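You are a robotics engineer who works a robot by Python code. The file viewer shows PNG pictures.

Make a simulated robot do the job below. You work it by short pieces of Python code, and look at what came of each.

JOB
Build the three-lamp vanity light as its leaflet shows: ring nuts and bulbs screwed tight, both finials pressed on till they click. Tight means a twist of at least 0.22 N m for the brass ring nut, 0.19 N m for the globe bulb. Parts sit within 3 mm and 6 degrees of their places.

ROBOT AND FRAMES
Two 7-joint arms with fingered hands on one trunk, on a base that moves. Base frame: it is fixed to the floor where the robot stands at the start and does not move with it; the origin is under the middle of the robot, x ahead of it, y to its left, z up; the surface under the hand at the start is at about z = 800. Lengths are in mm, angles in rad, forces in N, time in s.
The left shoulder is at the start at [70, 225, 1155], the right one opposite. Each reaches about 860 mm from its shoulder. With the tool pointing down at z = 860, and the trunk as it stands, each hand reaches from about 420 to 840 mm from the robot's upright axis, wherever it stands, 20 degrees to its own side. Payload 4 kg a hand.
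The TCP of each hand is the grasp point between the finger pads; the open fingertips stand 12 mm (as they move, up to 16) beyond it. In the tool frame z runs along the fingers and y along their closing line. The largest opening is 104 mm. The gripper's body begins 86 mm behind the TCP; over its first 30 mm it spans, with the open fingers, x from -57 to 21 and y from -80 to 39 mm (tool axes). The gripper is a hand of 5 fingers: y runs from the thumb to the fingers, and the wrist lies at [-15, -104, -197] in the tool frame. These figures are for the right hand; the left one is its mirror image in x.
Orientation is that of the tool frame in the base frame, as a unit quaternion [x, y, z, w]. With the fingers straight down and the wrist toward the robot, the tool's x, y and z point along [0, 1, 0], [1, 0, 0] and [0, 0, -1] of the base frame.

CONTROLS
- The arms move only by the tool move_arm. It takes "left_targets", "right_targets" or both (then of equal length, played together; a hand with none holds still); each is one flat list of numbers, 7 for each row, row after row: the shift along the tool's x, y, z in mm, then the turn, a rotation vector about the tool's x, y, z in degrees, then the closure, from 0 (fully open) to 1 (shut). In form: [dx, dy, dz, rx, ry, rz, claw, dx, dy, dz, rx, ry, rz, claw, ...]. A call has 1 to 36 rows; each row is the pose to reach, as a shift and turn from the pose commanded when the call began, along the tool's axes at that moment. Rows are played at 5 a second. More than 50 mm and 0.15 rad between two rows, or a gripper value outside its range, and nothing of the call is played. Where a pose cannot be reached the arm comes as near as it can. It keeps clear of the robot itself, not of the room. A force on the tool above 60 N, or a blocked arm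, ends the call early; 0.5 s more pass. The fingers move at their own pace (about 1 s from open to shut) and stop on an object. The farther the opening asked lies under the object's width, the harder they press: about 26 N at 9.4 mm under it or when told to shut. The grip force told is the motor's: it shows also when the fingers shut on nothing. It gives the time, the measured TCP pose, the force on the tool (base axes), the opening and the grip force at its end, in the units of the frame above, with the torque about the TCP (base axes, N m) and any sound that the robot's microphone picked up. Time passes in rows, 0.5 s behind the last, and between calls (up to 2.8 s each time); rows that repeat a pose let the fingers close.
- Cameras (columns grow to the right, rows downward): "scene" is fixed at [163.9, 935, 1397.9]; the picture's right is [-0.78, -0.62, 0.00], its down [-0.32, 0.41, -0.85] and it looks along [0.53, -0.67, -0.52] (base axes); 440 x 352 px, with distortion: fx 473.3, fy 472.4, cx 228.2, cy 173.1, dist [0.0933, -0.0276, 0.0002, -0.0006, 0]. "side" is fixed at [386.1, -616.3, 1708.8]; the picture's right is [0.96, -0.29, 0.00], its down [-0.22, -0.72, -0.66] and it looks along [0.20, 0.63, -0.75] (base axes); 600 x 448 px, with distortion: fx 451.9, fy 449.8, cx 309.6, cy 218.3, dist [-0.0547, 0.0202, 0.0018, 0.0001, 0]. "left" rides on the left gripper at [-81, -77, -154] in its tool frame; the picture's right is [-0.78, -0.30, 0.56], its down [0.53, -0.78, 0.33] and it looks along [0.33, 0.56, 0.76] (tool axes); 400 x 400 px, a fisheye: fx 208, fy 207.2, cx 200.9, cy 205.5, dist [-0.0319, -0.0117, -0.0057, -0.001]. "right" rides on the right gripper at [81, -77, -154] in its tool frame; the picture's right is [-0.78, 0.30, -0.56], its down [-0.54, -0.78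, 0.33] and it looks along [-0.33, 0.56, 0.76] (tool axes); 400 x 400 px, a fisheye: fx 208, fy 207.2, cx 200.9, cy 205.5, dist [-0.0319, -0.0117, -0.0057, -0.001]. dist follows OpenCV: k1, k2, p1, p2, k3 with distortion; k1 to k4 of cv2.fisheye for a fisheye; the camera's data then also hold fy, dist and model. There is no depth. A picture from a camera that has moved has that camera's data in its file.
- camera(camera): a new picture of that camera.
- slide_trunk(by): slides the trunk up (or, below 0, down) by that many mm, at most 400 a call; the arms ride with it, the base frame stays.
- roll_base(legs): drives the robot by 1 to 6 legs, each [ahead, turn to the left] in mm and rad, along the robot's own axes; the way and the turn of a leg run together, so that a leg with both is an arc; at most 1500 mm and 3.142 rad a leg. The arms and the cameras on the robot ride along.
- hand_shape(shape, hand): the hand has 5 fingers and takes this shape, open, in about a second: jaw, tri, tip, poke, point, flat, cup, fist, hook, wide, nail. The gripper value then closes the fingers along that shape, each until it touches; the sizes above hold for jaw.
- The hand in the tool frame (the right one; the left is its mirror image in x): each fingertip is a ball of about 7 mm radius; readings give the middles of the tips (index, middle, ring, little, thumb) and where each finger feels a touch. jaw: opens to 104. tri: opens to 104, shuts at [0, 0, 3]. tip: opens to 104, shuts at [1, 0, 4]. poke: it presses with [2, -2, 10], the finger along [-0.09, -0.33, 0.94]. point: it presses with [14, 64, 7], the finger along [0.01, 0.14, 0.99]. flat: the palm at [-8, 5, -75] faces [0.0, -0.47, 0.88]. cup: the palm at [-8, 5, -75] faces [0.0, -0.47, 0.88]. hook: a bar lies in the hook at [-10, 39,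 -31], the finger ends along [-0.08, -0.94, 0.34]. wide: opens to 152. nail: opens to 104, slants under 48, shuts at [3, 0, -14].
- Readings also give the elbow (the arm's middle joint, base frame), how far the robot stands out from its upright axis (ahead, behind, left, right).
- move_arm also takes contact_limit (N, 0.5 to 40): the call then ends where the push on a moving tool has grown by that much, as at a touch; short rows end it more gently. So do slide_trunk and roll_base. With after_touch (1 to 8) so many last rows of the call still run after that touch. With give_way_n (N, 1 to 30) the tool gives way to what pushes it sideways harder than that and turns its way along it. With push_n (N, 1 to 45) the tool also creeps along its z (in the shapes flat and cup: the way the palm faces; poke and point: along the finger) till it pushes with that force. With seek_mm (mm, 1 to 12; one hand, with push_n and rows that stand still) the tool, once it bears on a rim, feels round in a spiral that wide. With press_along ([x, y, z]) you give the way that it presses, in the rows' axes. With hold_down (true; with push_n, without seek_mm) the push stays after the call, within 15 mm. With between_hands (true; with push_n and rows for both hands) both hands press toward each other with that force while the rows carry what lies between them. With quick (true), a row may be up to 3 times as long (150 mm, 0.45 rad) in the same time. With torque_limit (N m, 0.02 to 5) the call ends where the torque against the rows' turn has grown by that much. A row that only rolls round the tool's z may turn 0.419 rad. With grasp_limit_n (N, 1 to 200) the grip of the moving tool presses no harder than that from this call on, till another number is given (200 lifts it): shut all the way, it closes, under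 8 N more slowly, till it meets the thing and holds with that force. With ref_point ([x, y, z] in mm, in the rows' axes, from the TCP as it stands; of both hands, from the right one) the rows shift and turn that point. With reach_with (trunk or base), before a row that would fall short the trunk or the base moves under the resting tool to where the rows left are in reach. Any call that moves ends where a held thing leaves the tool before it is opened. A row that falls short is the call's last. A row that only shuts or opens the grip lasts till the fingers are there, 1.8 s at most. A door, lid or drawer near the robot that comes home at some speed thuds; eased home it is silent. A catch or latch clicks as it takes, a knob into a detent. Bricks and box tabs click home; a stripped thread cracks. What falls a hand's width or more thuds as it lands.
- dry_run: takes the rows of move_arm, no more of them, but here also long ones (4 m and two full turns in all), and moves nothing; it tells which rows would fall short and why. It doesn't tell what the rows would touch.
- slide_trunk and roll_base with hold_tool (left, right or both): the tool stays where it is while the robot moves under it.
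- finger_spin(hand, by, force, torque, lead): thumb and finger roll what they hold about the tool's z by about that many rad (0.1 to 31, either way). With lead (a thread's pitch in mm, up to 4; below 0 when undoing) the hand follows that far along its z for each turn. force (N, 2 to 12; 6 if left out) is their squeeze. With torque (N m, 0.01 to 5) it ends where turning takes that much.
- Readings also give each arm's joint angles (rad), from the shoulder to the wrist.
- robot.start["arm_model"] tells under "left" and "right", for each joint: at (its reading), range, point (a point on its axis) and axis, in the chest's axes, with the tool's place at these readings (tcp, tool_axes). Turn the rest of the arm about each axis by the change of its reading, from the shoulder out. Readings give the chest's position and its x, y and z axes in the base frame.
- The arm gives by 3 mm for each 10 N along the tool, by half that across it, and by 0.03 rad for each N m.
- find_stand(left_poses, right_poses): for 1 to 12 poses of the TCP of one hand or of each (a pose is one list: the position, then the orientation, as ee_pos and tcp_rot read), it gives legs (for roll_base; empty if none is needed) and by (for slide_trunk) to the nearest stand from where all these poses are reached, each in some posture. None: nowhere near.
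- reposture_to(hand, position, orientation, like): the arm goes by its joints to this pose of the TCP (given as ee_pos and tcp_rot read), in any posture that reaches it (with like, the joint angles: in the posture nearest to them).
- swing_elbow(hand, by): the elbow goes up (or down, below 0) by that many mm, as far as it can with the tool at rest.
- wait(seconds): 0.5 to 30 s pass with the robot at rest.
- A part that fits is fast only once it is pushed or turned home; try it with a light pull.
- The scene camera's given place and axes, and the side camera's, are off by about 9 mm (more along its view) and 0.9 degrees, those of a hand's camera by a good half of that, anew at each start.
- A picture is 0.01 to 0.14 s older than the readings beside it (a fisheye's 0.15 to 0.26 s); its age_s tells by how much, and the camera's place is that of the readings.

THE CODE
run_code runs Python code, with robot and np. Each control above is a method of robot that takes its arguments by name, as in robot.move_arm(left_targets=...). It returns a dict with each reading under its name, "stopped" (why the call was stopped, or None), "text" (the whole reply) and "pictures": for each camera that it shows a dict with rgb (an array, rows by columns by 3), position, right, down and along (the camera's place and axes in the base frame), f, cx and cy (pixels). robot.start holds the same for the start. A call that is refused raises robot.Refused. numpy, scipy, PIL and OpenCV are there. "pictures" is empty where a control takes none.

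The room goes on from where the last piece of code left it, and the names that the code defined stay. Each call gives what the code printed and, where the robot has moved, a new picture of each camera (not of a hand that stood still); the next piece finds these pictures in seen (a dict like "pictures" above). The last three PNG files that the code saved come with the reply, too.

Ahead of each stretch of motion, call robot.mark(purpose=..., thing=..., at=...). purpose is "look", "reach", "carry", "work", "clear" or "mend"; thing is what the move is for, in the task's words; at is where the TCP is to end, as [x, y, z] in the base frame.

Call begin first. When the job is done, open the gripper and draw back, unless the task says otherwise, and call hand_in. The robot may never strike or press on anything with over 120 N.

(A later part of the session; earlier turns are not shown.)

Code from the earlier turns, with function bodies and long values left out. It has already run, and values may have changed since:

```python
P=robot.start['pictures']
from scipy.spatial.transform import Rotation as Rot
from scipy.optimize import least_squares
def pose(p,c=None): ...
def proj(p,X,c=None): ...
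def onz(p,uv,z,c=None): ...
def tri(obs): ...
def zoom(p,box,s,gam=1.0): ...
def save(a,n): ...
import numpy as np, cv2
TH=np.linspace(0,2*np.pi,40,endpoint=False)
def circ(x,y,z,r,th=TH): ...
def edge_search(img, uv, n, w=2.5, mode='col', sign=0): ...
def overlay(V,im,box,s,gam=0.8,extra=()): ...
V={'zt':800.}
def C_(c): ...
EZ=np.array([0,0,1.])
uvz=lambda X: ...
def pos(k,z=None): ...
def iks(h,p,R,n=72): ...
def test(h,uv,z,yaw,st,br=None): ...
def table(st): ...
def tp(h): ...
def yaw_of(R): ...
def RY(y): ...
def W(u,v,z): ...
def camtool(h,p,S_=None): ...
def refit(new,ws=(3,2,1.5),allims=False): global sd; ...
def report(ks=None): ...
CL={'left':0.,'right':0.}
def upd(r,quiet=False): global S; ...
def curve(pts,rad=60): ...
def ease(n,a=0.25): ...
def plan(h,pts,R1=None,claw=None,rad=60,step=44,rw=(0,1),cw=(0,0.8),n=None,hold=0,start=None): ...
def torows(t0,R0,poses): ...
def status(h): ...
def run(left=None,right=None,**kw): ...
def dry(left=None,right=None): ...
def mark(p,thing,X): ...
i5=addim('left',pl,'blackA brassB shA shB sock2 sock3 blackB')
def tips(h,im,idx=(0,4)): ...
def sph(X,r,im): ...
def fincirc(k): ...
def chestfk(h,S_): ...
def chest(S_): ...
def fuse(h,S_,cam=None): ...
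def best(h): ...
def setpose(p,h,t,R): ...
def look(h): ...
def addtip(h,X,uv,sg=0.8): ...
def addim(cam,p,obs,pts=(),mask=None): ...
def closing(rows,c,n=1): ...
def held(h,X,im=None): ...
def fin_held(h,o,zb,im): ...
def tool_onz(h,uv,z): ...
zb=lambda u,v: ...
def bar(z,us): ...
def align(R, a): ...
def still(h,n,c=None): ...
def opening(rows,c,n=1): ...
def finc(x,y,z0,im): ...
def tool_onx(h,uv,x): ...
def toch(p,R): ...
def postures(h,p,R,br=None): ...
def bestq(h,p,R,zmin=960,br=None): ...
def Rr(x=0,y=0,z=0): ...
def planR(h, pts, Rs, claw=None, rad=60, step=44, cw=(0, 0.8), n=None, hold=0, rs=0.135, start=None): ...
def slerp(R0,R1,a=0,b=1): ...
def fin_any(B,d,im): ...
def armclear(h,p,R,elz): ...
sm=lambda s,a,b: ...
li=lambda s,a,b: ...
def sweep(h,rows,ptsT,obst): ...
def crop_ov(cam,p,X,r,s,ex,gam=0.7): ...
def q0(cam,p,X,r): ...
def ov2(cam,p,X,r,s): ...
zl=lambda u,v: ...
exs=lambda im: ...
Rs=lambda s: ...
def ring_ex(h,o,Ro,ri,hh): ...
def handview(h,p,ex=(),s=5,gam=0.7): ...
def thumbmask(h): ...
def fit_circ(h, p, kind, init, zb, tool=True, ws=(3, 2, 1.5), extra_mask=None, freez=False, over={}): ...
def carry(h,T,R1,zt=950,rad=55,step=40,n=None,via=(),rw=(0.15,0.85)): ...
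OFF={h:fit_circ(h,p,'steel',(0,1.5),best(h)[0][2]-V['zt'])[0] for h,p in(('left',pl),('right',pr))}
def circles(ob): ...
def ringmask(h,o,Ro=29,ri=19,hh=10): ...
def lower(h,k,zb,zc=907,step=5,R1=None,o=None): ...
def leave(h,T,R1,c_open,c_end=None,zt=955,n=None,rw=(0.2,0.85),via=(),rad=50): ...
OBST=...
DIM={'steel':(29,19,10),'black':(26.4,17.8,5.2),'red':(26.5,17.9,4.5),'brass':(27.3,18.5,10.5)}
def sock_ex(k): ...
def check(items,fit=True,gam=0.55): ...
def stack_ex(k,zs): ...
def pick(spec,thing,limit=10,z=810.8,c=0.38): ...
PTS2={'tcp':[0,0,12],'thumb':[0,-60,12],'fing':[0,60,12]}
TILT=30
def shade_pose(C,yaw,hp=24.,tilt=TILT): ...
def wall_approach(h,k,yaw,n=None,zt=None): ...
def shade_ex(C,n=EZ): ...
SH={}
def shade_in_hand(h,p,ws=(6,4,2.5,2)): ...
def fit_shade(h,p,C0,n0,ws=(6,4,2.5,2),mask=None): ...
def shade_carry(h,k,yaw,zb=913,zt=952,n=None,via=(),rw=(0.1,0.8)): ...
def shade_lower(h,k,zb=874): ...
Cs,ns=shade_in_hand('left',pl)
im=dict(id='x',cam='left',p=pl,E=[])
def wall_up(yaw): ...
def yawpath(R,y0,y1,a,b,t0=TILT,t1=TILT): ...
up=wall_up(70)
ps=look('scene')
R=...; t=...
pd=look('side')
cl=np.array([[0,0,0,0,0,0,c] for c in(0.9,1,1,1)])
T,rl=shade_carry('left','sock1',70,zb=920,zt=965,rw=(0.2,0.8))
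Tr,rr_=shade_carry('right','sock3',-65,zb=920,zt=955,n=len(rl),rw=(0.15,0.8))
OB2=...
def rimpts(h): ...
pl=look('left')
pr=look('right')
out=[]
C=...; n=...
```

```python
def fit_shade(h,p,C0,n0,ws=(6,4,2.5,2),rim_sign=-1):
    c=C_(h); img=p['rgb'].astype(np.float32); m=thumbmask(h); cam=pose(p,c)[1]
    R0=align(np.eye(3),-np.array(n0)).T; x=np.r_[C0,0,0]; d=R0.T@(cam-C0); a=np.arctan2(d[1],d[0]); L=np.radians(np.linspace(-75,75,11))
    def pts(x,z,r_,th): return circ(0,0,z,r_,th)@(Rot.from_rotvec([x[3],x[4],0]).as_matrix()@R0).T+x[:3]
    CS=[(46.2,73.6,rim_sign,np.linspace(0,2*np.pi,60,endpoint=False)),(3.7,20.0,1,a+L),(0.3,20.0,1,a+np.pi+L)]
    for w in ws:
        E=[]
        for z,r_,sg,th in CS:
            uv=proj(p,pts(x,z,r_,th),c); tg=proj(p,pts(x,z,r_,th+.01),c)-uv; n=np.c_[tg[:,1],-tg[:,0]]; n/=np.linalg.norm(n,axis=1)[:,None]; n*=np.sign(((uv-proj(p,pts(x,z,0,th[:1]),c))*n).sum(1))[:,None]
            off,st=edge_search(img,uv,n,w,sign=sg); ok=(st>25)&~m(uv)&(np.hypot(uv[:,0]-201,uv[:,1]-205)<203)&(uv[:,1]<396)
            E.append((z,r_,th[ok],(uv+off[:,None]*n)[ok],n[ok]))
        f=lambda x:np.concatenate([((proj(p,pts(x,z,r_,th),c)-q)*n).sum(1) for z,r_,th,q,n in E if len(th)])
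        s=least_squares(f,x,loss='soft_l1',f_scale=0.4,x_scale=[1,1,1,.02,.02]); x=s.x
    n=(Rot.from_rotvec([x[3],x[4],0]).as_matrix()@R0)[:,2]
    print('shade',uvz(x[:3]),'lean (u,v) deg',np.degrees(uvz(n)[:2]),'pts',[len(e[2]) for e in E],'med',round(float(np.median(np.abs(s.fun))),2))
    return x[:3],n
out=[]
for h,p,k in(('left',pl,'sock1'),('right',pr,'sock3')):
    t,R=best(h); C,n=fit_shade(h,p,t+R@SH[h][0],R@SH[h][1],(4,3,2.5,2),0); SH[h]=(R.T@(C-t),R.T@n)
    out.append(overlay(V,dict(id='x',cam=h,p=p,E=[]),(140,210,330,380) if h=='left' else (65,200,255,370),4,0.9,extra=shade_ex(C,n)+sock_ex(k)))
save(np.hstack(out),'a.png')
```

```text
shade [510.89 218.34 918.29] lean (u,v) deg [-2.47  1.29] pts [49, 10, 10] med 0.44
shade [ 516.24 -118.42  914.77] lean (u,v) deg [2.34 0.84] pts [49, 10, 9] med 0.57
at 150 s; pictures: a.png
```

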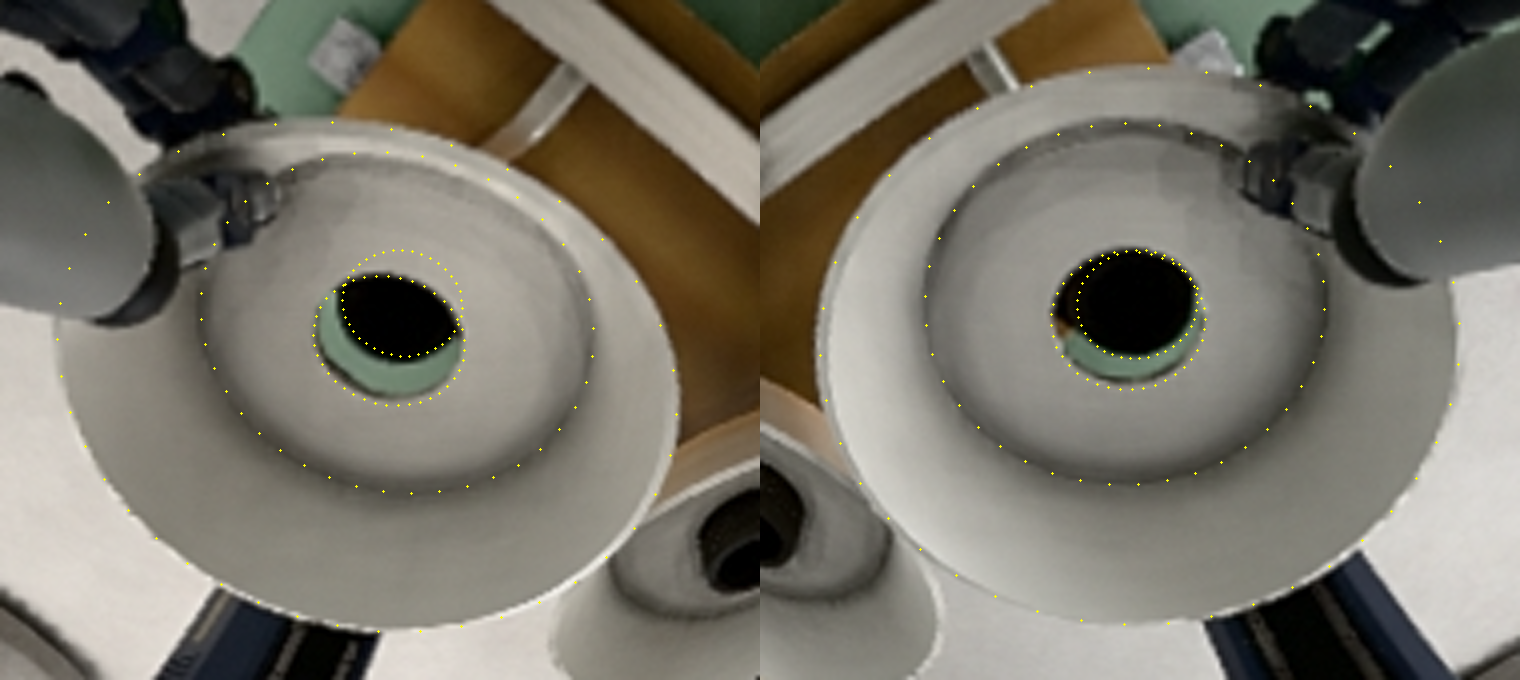

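```python
for h,c,l in(('left',(510.96,218.7,919.2),(-2.46,1.0)),('right',(516.3,-118.9,915.7),(2.2,1.3))):
    t,R=best(h); n=W(np.radians(l[0]),np.radians(l[1]),1); SH[h]=(R.T@(W(*c)-t),R.T@n/np.linalg.norm(n))
def shade_lower(h,k,zb=877):
    t,R=best(h); R1=align(R,-SH[h][1]); o=SH[h][0]; z0=(t+R@o)[2]
    return torows(t,R,[(pos(k,z)-R1@o,R1,CL[h]) for z in [(z0+908)/2,908]+list(np.linspace(904,zb,7))])
mark('carry','shade',best('left')[0]-[0,0,41]); r=run(left=shade_lower('left','sock1'),right=shade_lower('right','sock3'),contact_limit=4.5); pl=look('left'); pr=look('right'); out=[]
for h,p,k in(('left',pl,'sock1'),('right',pr,'sock3')):
    t,R=best(h); C,n=fit_shade(h,p,t+R@SH[h][0],R@SH[h][1],(5,4,3,2),0)
    out.append(overlay(V,dict(id='x',cam=h,p=p,E=[]),(140,210,330,380) if h=='left' else (65,200,255,370),4,0.9,extra=shade_ex(C,n)))
save(np.hstack(out),'a.png')
```

```text
left uvz [537.17 281.26 902.72] yaw 71.8 tilt [-11.86 -25.47] F [-0.2 -1.8 -0.9] T [ 0.13  0.01 -0.04] open 0.0 grip 22.5
   tips [-8.7  0.9  3.4] [8.9 1.8 3.4] [-0.1 -8.9  2.4] q [ 1.42  1.49 -1.5   2.21  1.42 -1.63  2.08] elbow [ 318.28  509.4  1143.4 ]
right uvz [ 536.34 -178.87  908.9 ] yaw -63.7 tilt [-10.39  26.83] F [-0.7  1.7 -2. ] T [-0.05 -0.12 -0.08] open 0.2 grip 22.0
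   tips [9.7 5.5 3.1] [-10.1   3.7   1.5] [ 0.4 -6.7  1.9] q [ 1.63  0.68 -1.71  2.08 -1.69  1.53 -0.74] elbow [ 400.65 -482.19 1163.2 ]
   left_touch : [[-7.7, -2.3, 3.7], [7.0, -2.4, 5.5], None, None, [1.0, -5.0, 0.0]]
   right_touch : [[8.1, 1.1, 3.9], [-8.8, 0.5, 5.4], None, None, [-1.0, -2.9, 0.3]]
   left joints allow a turn about the tool's z of : [4.712, -1.222]
   right joints allow a turn about the tool's z of : [4.538, -1.571]
shade [511.66 219.8  879.92] lean (u,v) deg [0.29 3.14] pts [50, 10, 1] med 0.26
shade [ 508.91 -120.78  881.37] lean (u,v) deg [-1.95 -3.39] pts [49, 9, 1] med 0.38
at 152 s; pictures: scene, right, left, side, a.png
```

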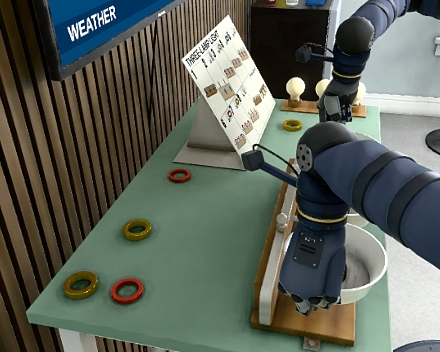

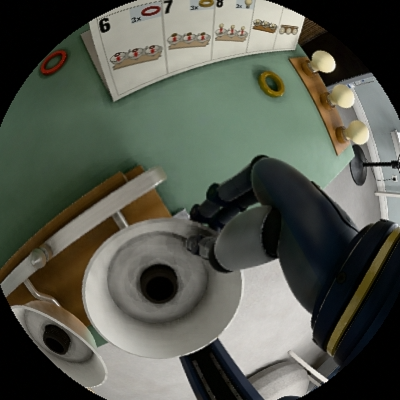

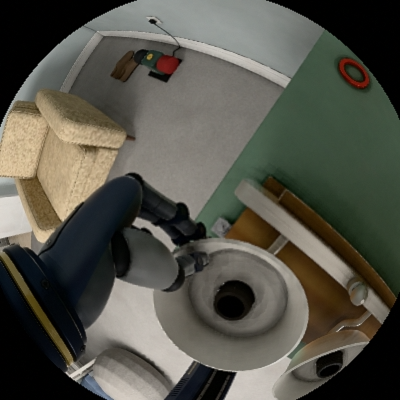

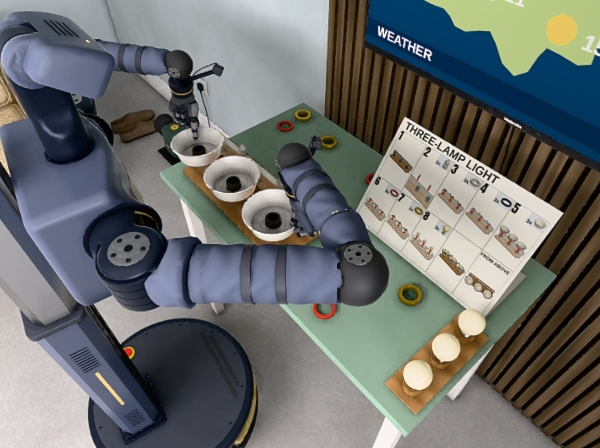

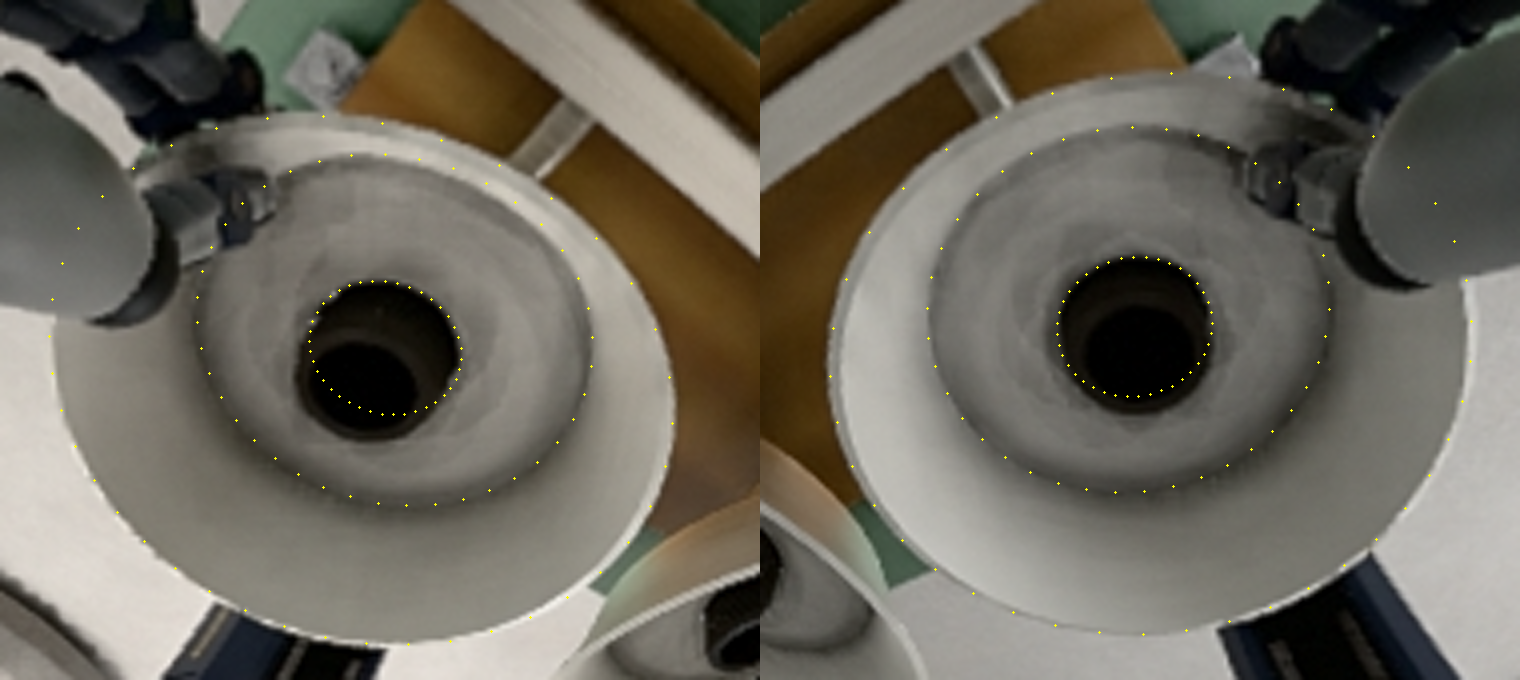

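```python
def shade_leave(h,y0,T,y1,c_end,n=None,via=()):
    t,R=best(h); CL[h]=0.79
    rows=planR(h,[t+wall_up(y0)*80,*via,np.r_[T[:2],975],T],yawpath(R,y0,y1,0.17,0.85,TILT,0),rad=40,step=36,claw=c_end,cw=(0.3,0.9),n=n)
    return np.vstack([np.r_[R.T@[0,0,1],0,0,0,0.9],np.r_[R.T@[0,0,1.5],0,0,0,0.79],rows])
TL_=pos('redA',862); TR_=pos('redC',862)
rl=shade_leave('left',71,TL_,-35,0.38); rr_=shade_leave('right',-64,TR_,25,0.38,n=len(rl)-2); print(len(rl),len(rr_)); dry(left=rl,right=rr_)
OB3={**{f'sh{i}':(pos(f'sock{i}',925),73) for i in(1,2,3)},'f1':(pos('stud1',922),9),'f2':(pos('stud2',922),9)}
print(sweep('left',rl[9:],PTS2,OB3),sweep('right',rr_[9:],PTS2,OB3))
mark('reach','red ring',TL_); r=run(left=rl,right=rr_); pl=look('left'); pr=look('right'); ps=look('scene'); pd=look('side')
i19=addim('left',pl,'redA brassB',mask=thumbmask('left')); i20=addim('right',pr,'redC brassC',mask=thumbmask('right'))
refit([i19,i20],(3,2,1.5)); report(['redA','redC','brassA','brassB','brassC'])
ex=lambda im:sum([shade_ex(pos(f'sock{i}',878))[:1] for i in(1,2,3)],[])
save(overlay(V,dict(id='x',cam='side',p=pd,E=[]),(160,120,310,255),7,0.9,extra=ex(0)),'b.png')
save(np.hstack([overlay(V,i19,(170,200,290,320),6),overlay(V,i20,(100,190,220,310),6)]),'a.png')
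def redex(k): return lambda im:[circ(*pos(k)[:2],z,26.3) for z in(800,806)]
save(np.vstack([np.hstack([crop_ov(c,p,pos(k,803),19,11,e(k) if e else None,0.9) for c,p,k in(('scene',P['scene'],'redA'),('scene',P['scene'],'redC'),('left',i5['p'],'redB'))]) for e in(redex,None)]),'c.png')
```

```text
24 24
DRY every row is in reach
left fingertips at the last pose, as now bent (base frame): [[668.0, 562.0, 859.0], [673.0, 580.0, 859.0], [670.0, 597.0, 927.0], [670.0, 609.0, 933.0], [660.0, 573.0, 860.0]]
right fingertips at the last pose, as now bent (base frame): [[577.0, -113.0, 858.0], [590.0, -126.0, 860.0], [596.0, -142.0, 928.0], [604.0, -151.0, 933.0], [576.0, -128.0, 859.0]]
{('tcp', 'sh1'): 85, ('thumb', 'sh1'): 67} {('tcp', 'sh3'): 70, ('thumb', 'sh3'): 71}
left uvz [843.25 249.74 861.68] yaw -35.0 tilt [-0.13  0.16] F [-1.2  1.  -0.3] T [0.02 0.   0.  ] open 63.5 grip 0.2
   tips [-8.5 39.4  4.1] [ 8.5 39.4  4.4] [  0.4 -40.7   3.6] q [ 1.25  0.91 -1.31  1.13  1.59 -0.88 -0.35] elbow [ 468.8   405.75 1087.4 ]
right uvz [ 480.38 -348.75  861.78] yaw 25.2 tilt [ 0.04 -0.32] F [ 0.2 -0.1  0. ] T [-0.01  0.03 -0.02] open 64.6 grip 0.1
   tips [ 9.2 38.2  4. ] [-8.9 39.4  4.1] [ -0.2 -39.9   3.6] q [ 1.47  1.52 -1.84  2.34 -2.09  0.7  -2.73] elbow [ 154.95 -586.6  1144.3 ]
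   left joints allow a turn about the tool's z of : [0.698, -2.443]
   right joints allow a turn about the tool's z of : [5.934, 0.0]
zt 800.12 sock.h 104.25
scene [ 5.33  2.94 11.36] [ 0.25 -0.17  0.75]
side [-0.02 -0.57 -9.67] [ 0.11  0.22 -0.59]
left [ 4.84 -2.77  1.69] [ 0.55 -0.13 -0.23]
right [2.17 7.67 3.94] [-0.08  0.2   0.02]
redA [843.96 250.21]±0.4; redC [ 479.46 -346.97]±0.4; brassA [925.75 256.79]±0.5; brassB [894.56  93.86]±0.4; brassC [ 655.74 -451.06]±0.6
at 158 s; pictures: scene, right, left, side, b.png, a.png, c.png
```

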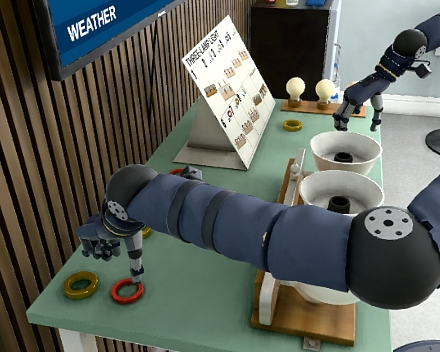

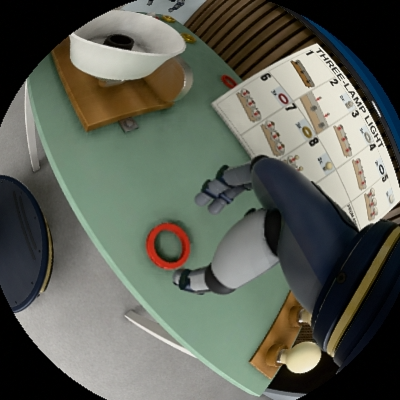

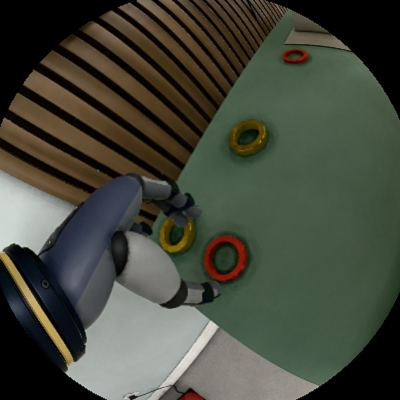

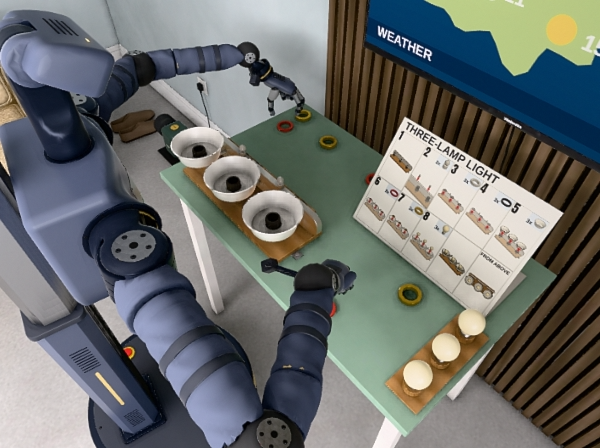

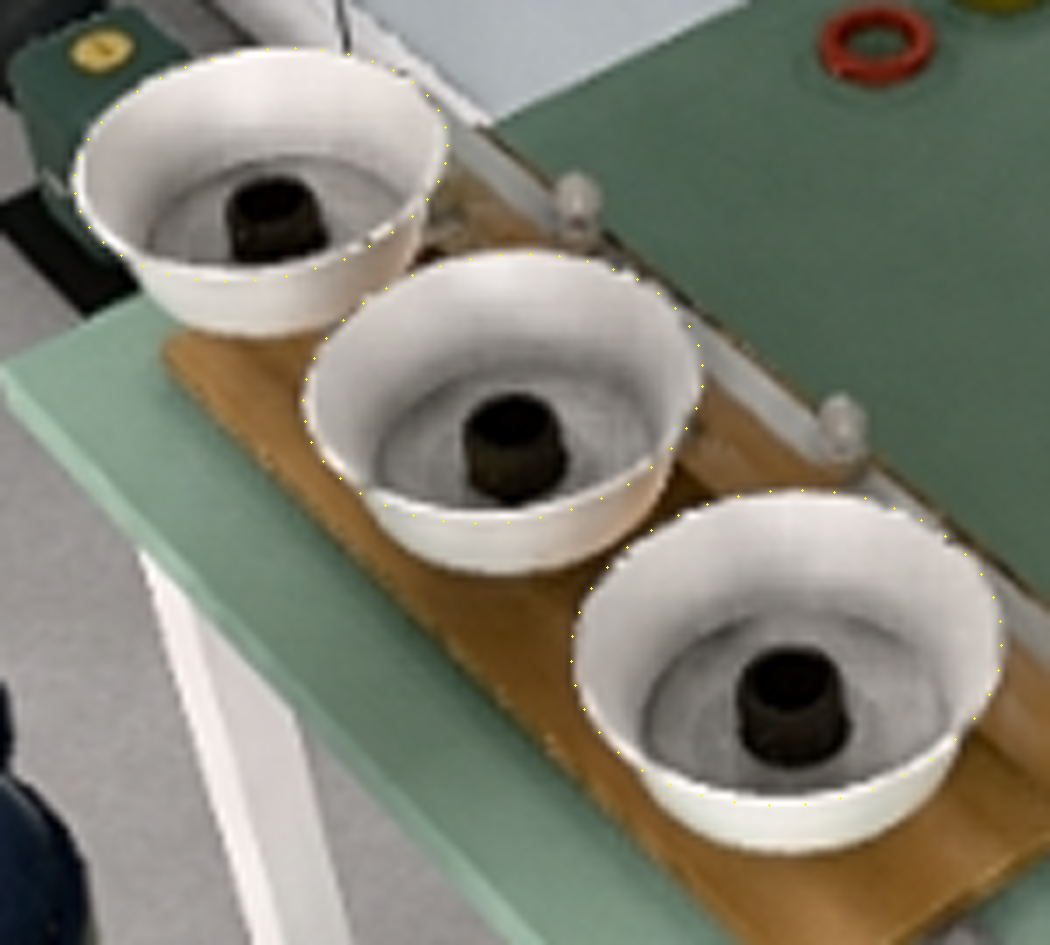

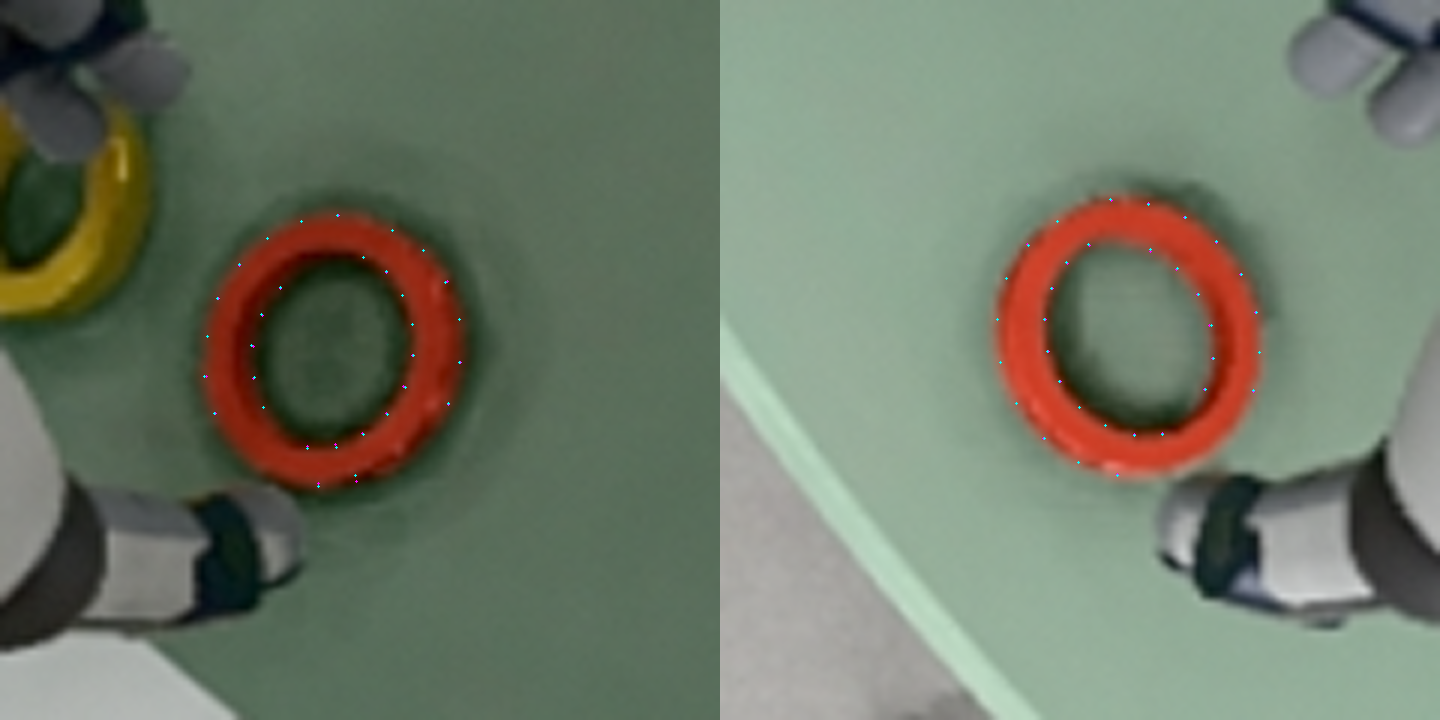

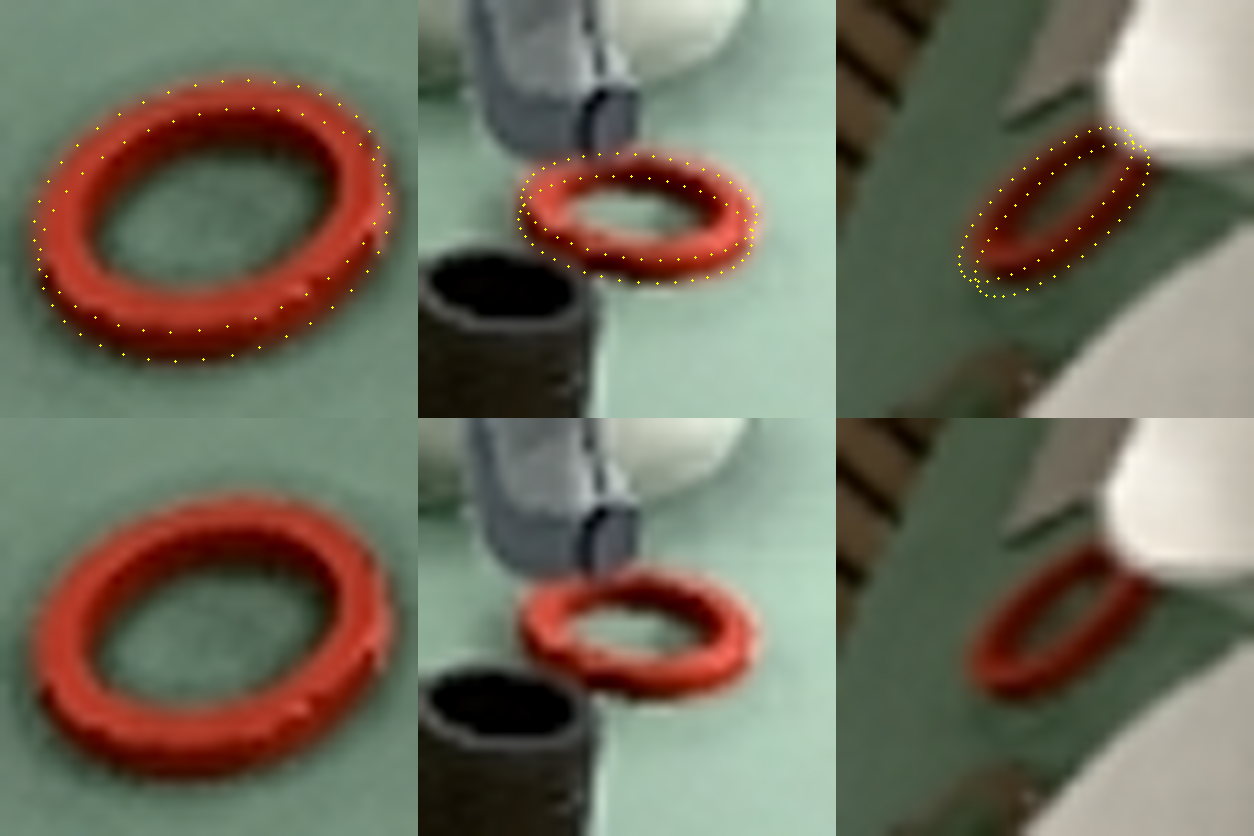

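```python
import inspect
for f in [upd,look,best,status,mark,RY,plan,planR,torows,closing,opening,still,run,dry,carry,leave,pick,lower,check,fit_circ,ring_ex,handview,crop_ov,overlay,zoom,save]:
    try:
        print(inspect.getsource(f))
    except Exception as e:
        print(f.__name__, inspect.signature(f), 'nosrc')
print(OFF, DIM, CL)
status('left'); status('right')
```

```text
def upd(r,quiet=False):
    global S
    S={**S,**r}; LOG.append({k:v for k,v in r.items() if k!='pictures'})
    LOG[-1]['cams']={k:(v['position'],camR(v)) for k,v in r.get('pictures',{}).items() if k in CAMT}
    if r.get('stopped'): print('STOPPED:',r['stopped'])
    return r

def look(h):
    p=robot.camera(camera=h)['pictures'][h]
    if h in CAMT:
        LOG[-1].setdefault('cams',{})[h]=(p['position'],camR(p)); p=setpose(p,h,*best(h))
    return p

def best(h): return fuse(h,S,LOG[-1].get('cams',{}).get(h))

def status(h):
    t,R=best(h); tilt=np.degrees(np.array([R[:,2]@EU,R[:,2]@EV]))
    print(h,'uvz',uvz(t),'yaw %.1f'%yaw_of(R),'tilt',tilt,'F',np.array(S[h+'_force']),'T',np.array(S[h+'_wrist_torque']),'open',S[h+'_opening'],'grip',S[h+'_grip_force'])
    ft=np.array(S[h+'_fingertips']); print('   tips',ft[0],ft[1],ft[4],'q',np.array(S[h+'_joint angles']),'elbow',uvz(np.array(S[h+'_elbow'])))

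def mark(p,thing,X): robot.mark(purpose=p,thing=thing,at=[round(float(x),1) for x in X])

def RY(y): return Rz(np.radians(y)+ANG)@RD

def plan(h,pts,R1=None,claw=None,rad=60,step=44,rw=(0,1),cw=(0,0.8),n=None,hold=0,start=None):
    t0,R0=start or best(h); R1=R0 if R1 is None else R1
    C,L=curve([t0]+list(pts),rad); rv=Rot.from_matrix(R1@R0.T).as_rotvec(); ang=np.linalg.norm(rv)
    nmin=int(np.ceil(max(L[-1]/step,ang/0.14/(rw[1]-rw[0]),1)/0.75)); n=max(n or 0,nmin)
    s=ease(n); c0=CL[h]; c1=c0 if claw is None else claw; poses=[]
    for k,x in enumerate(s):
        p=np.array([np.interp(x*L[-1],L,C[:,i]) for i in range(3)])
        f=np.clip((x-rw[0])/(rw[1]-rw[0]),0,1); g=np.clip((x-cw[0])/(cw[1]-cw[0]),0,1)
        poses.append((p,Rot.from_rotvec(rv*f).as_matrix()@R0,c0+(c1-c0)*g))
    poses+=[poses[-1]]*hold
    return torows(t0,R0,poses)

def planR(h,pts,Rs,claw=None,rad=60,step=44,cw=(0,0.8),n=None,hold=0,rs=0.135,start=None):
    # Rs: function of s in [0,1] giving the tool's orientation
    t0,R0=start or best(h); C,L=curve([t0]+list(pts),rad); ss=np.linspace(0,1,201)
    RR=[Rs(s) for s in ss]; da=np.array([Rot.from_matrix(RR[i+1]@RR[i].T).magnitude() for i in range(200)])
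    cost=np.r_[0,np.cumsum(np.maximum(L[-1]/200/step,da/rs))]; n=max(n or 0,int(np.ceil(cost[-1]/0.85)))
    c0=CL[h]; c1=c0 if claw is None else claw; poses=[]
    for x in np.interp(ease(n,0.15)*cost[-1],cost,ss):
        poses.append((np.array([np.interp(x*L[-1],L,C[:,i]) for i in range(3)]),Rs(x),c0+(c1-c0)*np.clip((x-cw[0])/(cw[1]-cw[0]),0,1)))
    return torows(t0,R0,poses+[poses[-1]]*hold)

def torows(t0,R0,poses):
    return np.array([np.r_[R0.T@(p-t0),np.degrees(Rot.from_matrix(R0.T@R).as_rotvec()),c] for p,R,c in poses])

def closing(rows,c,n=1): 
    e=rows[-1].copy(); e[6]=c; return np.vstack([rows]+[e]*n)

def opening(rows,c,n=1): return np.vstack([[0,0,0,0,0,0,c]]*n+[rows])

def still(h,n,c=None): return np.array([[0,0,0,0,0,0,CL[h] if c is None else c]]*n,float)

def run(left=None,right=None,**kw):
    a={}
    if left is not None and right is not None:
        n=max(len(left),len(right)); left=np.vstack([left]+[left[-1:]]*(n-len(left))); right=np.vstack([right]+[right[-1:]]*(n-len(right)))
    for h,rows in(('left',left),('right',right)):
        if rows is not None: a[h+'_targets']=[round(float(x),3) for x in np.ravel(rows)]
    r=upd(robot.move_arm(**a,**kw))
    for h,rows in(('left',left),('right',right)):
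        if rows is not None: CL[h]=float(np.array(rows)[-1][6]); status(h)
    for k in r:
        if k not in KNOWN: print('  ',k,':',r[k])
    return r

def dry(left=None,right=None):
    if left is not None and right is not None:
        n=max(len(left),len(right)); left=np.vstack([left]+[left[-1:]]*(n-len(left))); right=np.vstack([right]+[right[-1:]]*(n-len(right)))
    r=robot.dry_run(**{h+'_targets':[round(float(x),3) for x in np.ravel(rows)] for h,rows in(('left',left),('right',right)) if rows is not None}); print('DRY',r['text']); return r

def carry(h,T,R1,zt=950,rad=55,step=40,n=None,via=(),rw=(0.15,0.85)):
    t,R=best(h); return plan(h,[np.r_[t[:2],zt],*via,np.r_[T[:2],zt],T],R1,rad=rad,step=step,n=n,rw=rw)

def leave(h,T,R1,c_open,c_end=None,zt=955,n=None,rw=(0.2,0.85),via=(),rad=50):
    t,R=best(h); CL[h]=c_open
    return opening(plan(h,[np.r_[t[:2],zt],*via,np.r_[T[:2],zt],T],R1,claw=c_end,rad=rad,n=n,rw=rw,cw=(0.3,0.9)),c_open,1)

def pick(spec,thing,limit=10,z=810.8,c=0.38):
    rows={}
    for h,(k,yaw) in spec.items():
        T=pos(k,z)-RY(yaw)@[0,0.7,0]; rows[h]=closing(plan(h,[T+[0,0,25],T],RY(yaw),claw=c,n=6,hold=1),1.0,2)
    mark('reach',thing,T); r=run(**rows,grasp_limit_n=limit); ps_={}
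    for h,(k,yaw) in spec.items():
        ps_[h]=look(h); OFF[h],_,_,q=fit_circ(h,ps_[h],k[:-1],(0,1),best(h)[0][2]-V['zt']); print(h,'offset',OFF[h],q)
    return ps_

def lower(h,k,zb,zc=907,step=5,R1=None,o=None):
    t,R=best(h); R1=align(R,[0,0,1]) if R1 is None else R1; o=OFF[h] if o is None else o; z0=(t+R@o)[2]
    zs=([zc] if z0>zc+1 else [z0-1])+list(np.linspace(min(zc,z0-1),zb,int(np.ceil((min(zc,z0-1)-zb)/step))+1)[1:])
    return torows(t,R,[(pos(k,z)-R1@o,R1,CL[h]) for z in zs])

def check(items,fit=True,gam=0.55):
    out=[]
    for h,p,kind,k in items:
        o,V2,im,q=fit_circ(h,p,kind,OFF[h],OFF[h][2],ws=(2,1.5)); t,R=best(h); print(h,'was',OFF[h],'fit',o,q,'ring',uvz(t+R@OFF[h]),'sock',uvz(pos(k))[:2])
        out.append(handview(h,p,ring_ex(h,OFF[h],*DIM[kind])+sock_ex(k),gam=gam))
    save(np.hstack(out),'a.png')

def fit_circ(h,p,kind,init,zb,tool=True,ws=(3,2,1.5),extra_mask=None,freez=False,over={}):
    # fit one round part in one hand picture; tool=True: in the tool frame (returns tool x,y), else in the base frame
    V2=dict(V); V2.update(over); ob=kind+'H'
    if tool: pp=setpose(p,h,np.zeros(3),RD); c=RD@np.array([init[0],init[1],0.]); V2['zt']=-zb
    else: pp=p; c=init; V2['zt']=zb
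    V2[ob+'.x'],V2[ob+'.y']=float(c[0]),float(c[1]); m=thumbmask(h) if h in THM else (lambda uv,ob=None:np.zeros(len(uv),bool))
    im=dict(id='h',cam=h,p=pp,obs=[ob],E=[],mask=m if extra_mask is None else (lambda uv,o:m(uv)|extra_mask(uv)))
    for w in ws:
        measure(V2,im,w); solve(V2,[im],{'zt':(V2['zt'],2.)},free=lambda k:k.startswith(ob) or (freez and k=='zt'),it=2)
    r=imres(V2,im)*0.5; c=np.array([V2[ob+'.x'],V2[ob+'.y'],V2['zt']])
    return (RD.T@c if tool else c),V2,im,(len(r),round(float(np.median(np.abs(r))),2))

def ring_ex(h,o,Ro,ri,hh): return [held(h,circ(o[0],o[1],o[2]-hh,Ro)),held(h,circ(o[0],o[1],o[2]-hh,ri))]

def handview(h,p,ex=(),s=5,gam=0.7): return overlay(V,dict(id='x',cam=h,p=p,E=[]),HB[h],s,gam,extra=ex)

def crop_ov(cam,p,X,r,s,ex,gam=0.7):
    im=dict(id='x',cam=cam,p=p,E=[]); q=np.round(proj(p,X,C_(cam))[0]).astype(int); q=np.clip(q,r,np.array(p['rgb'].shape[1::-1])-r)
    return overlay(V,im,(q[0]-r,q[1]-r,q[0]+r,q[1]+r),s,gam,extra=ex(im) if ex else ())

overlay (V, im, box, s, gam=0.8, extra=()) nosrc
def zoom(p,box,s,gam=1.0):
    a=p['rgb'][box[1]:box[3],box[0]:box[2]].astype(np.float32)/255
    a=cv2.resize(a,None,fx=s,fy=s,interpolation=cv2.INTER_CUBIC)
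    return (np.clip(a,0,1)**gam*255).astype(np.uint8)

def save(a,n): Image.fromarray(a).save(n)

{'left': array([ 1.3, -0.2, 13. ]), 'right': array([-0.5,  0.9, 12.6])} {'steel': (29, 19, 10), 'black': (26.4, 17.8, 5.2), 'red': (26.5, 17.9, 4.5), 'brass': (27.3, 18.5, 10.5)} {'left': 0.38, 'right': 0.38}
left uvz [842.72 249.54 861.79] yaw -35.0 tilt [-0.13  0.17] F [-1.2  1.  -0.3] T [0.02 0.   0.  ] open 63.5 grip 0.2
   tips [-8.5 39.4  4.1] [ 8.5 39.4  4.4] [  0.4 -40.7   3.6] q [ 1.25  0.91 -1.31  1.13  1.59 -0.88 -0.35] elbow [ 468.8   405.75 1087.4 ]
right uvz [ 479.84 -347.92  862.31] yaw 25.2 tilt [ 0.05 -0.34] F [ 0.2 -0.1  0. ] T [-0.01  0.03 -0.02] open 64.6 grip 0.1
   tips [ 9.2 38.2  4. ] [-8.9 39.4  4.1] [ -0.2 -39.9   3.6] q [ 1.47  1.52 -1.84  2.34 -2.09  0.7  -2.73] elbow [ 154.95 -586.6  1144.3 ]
at 158 s; pictures: none, as the robot has not moved
```

```python
ps={k:look(k) for k in ['scene','side','left','right']}
save(np.hstack([zoom(ps['left'],(0,0,400,400),2,0.7),zoom(ps['right'],(0,0,400,400),2,0.7)]),'a.png')
save(zoom(ps['side'],(0,0,600,448),2.5,0.8),'b.png')
save(zoom(ps['scene'],(0,0,440,352),3,0.8),'c.png')
print({k:v for k,v in V.items()})
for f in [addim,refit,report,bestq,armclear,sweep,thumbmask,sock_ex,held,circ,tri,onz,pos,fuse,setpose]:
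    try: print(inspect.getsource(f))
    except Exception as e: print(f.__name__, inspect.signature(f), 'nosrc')
```

```text
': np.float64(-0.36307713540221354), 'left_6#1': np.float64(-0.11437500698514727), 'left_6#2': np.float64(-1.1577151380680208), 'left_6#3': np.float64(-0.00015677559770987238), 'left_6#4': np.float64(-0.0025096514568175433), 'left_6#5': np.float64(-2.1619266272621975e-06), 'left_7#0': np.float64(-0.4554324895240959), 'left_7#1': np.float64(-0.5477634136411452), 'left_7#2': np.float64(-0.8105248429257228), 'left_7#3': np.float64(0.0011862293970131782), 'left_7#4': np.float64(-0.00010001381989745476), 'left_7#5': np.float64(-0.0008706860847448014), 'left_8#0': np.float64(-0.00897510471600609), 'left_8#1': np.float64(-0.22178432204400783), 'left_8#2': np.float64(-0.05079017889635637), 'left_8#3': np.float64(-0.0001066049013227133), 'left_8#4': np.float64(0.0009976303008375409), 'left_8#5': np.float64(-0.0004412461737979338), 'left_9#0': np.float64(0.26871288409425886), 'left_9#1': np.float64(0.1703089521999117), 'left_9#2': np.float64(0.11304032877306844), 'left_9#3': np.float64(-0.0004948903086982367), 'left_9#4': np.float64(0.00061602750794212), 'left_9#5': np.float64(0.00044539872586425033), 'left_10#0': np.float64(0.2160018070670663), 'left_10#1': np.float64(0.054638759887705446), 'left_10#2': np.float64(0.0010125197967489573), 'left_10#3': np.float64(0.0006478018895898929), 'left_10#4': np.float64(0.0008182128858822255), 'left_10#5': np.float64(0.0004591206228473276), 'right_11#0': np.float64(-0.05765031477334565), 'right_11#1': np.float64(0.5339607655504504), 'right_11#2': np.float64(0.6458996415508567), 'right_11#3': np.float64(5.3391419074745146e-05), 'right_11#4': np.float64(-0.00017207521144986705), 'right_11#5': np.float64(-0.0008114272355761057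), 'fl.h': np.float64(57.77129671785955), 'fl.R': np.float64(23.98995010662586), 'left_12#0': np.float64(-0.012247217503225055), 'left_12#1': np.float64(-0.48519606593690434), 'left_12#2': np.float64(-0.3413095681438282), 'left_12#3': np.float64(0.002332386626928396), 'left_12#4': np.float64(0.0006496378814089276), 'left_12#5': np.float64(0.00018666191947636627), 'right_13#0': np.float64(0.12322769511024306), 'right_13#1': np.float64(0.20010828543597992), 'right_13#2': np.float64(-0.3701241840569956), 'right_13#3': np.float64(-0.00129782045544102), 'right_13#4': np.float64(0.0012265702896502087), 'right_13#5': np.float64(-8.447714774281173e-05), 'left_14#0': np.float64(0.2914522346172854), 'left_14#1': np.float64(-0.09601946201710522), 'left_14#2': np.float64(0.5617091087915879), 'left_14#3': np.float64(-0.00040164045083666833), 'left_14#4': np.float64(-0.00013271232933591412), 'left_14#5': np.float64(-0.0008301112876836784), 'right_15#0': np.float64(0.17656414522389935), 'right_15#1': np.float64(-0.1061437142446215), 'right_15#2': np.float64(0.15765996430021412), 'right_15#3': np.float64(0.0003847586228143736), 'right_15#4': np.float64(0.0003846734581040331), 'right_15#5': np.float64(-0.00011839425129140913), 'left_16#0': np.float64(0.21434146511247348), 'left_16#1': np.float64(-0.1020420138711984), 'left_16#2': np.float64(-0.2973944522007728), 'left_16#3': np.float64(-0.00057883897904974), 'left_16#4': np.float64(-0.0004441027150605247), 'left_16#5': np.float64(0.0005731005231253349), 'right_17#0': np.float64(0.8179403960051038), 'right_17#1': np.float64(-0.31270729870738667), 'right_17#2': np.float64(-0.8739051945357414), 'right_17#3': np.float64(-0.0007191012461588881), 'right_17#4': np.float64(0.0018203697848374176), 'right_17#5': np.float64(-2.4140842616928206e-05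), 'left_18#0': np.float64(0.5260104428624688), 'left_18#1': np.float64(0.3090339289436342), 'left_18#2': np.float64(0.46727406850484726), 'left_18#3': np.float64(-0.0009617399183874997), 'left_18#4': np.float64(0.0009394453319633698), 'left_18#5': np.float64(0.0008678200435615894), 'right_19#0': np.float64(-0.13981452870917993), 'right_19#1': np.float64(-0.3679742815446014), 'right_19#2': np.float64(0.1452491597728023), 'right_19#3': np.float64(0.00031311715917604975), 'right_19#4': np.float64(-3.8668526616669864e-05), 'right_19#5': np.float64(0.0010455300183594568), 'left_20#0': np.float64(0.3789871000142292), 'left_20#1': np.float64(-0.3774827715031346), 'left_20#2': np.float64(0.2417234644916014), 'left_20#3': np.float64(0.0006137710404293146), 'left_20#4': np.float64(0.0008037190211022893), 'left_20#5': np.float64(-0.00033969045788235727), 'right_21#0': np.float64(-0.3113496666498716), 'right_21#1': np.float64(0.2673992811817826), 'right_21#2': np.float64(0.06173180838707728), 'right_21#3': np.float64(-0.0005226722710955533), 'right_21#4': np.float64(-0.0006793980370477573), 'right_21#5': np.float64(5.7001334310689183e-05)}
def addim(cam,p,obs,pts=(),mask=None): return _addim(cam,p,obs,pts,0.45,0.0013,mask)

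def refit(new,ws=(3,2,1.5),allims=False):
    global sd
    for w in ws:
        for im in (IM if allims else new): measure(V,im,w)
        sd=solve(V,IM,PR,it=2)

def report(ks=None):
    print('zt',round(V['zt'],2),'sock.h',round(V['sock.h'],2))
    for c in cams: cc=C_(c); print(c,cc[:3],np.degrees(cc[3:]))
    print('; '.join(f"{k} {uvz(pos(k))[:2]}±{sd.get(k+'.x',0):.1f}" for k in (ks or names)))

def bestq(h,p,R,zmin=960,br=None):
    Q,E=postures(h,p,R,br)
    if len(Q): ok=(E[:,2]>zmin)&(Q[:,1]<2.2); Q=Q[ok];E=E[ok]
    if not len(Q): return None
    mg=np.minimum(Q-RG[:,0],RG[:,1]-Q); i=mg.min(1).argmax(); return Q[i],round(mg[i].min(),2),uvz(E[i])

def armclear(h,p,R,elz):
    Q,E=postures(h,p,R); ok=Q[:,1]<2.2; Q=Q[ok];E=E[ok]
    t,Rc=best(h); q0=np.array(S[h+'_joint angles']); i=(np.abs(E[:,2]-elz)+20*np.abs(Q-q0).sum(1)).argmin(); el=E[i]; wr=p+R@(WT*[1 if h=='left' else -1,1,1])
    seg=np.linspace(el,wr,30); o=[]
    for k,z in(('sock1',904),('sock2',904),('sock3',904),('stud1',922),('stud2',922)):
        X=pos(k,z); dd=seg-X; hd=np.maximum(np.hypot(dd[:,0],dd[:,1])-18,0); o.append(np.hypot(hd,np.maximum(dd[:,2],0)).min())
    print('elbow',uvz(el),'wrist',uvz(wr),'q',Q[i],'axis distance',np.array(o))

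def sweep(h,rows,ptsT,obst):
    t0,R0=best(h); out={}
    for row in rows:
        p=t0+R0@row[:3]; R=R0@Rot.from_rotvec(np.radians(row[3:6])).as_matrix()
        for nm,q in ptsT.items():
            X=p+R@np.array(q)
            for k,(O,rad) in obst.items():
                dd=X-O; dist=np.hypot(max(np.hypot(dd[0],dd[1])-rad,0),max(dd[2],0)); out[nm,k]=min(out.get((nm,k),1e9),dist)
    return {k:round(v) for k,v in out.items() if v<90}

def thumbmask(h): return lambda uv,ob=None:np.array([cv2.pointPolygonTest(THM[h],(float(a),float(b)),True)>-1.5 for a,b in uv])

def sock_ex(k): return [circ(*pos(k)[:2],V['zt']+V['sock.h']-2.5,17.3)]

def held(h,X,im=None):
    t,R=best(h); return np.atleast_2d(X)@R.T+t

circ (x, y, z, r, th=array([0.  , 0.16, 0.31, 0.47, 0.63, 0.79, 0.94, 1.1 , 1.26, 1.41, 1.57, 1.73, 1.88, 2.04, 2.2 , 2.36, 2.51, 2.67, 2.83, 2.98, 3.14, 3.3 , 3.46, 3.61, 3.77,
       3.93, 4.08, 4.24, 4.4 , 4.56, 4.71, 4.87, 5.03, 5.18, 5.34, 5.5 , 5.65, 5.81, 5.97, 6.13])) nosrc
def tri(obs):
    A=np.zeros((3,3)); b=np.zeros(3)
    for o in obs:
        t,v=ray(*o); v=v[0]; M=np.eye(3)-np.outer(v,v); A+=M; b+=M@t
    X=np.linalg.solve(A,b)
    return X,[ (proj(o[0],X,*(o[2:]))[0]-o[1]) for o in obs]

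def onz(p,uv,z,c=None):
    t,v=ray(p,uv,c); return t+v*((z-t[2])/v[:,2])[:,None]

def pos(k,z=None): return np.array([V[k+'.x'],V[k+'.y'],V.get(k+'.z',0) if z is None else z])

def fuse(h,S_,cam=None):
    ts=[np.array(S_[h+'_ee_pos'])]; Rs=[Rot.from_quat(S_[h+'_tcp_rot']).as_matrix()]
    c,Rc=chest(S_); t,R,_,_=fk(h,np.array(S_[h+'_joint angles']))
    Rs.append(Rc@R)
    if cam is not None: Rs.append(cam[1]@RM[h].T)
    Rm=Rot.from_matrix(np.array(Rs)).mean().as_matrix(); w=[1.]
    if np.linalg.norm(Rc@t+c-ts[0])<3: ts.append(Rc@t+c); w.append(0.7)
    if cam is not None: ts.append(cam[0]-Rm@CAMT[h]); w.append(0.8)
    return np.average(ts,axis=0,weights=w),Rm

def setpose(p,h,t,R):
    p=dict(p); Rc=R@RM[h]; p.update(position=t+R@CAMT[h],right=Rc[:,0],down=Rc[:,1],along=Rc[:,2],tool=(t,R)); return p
at 158 s; pictures: a.png, b.png, c.png
```

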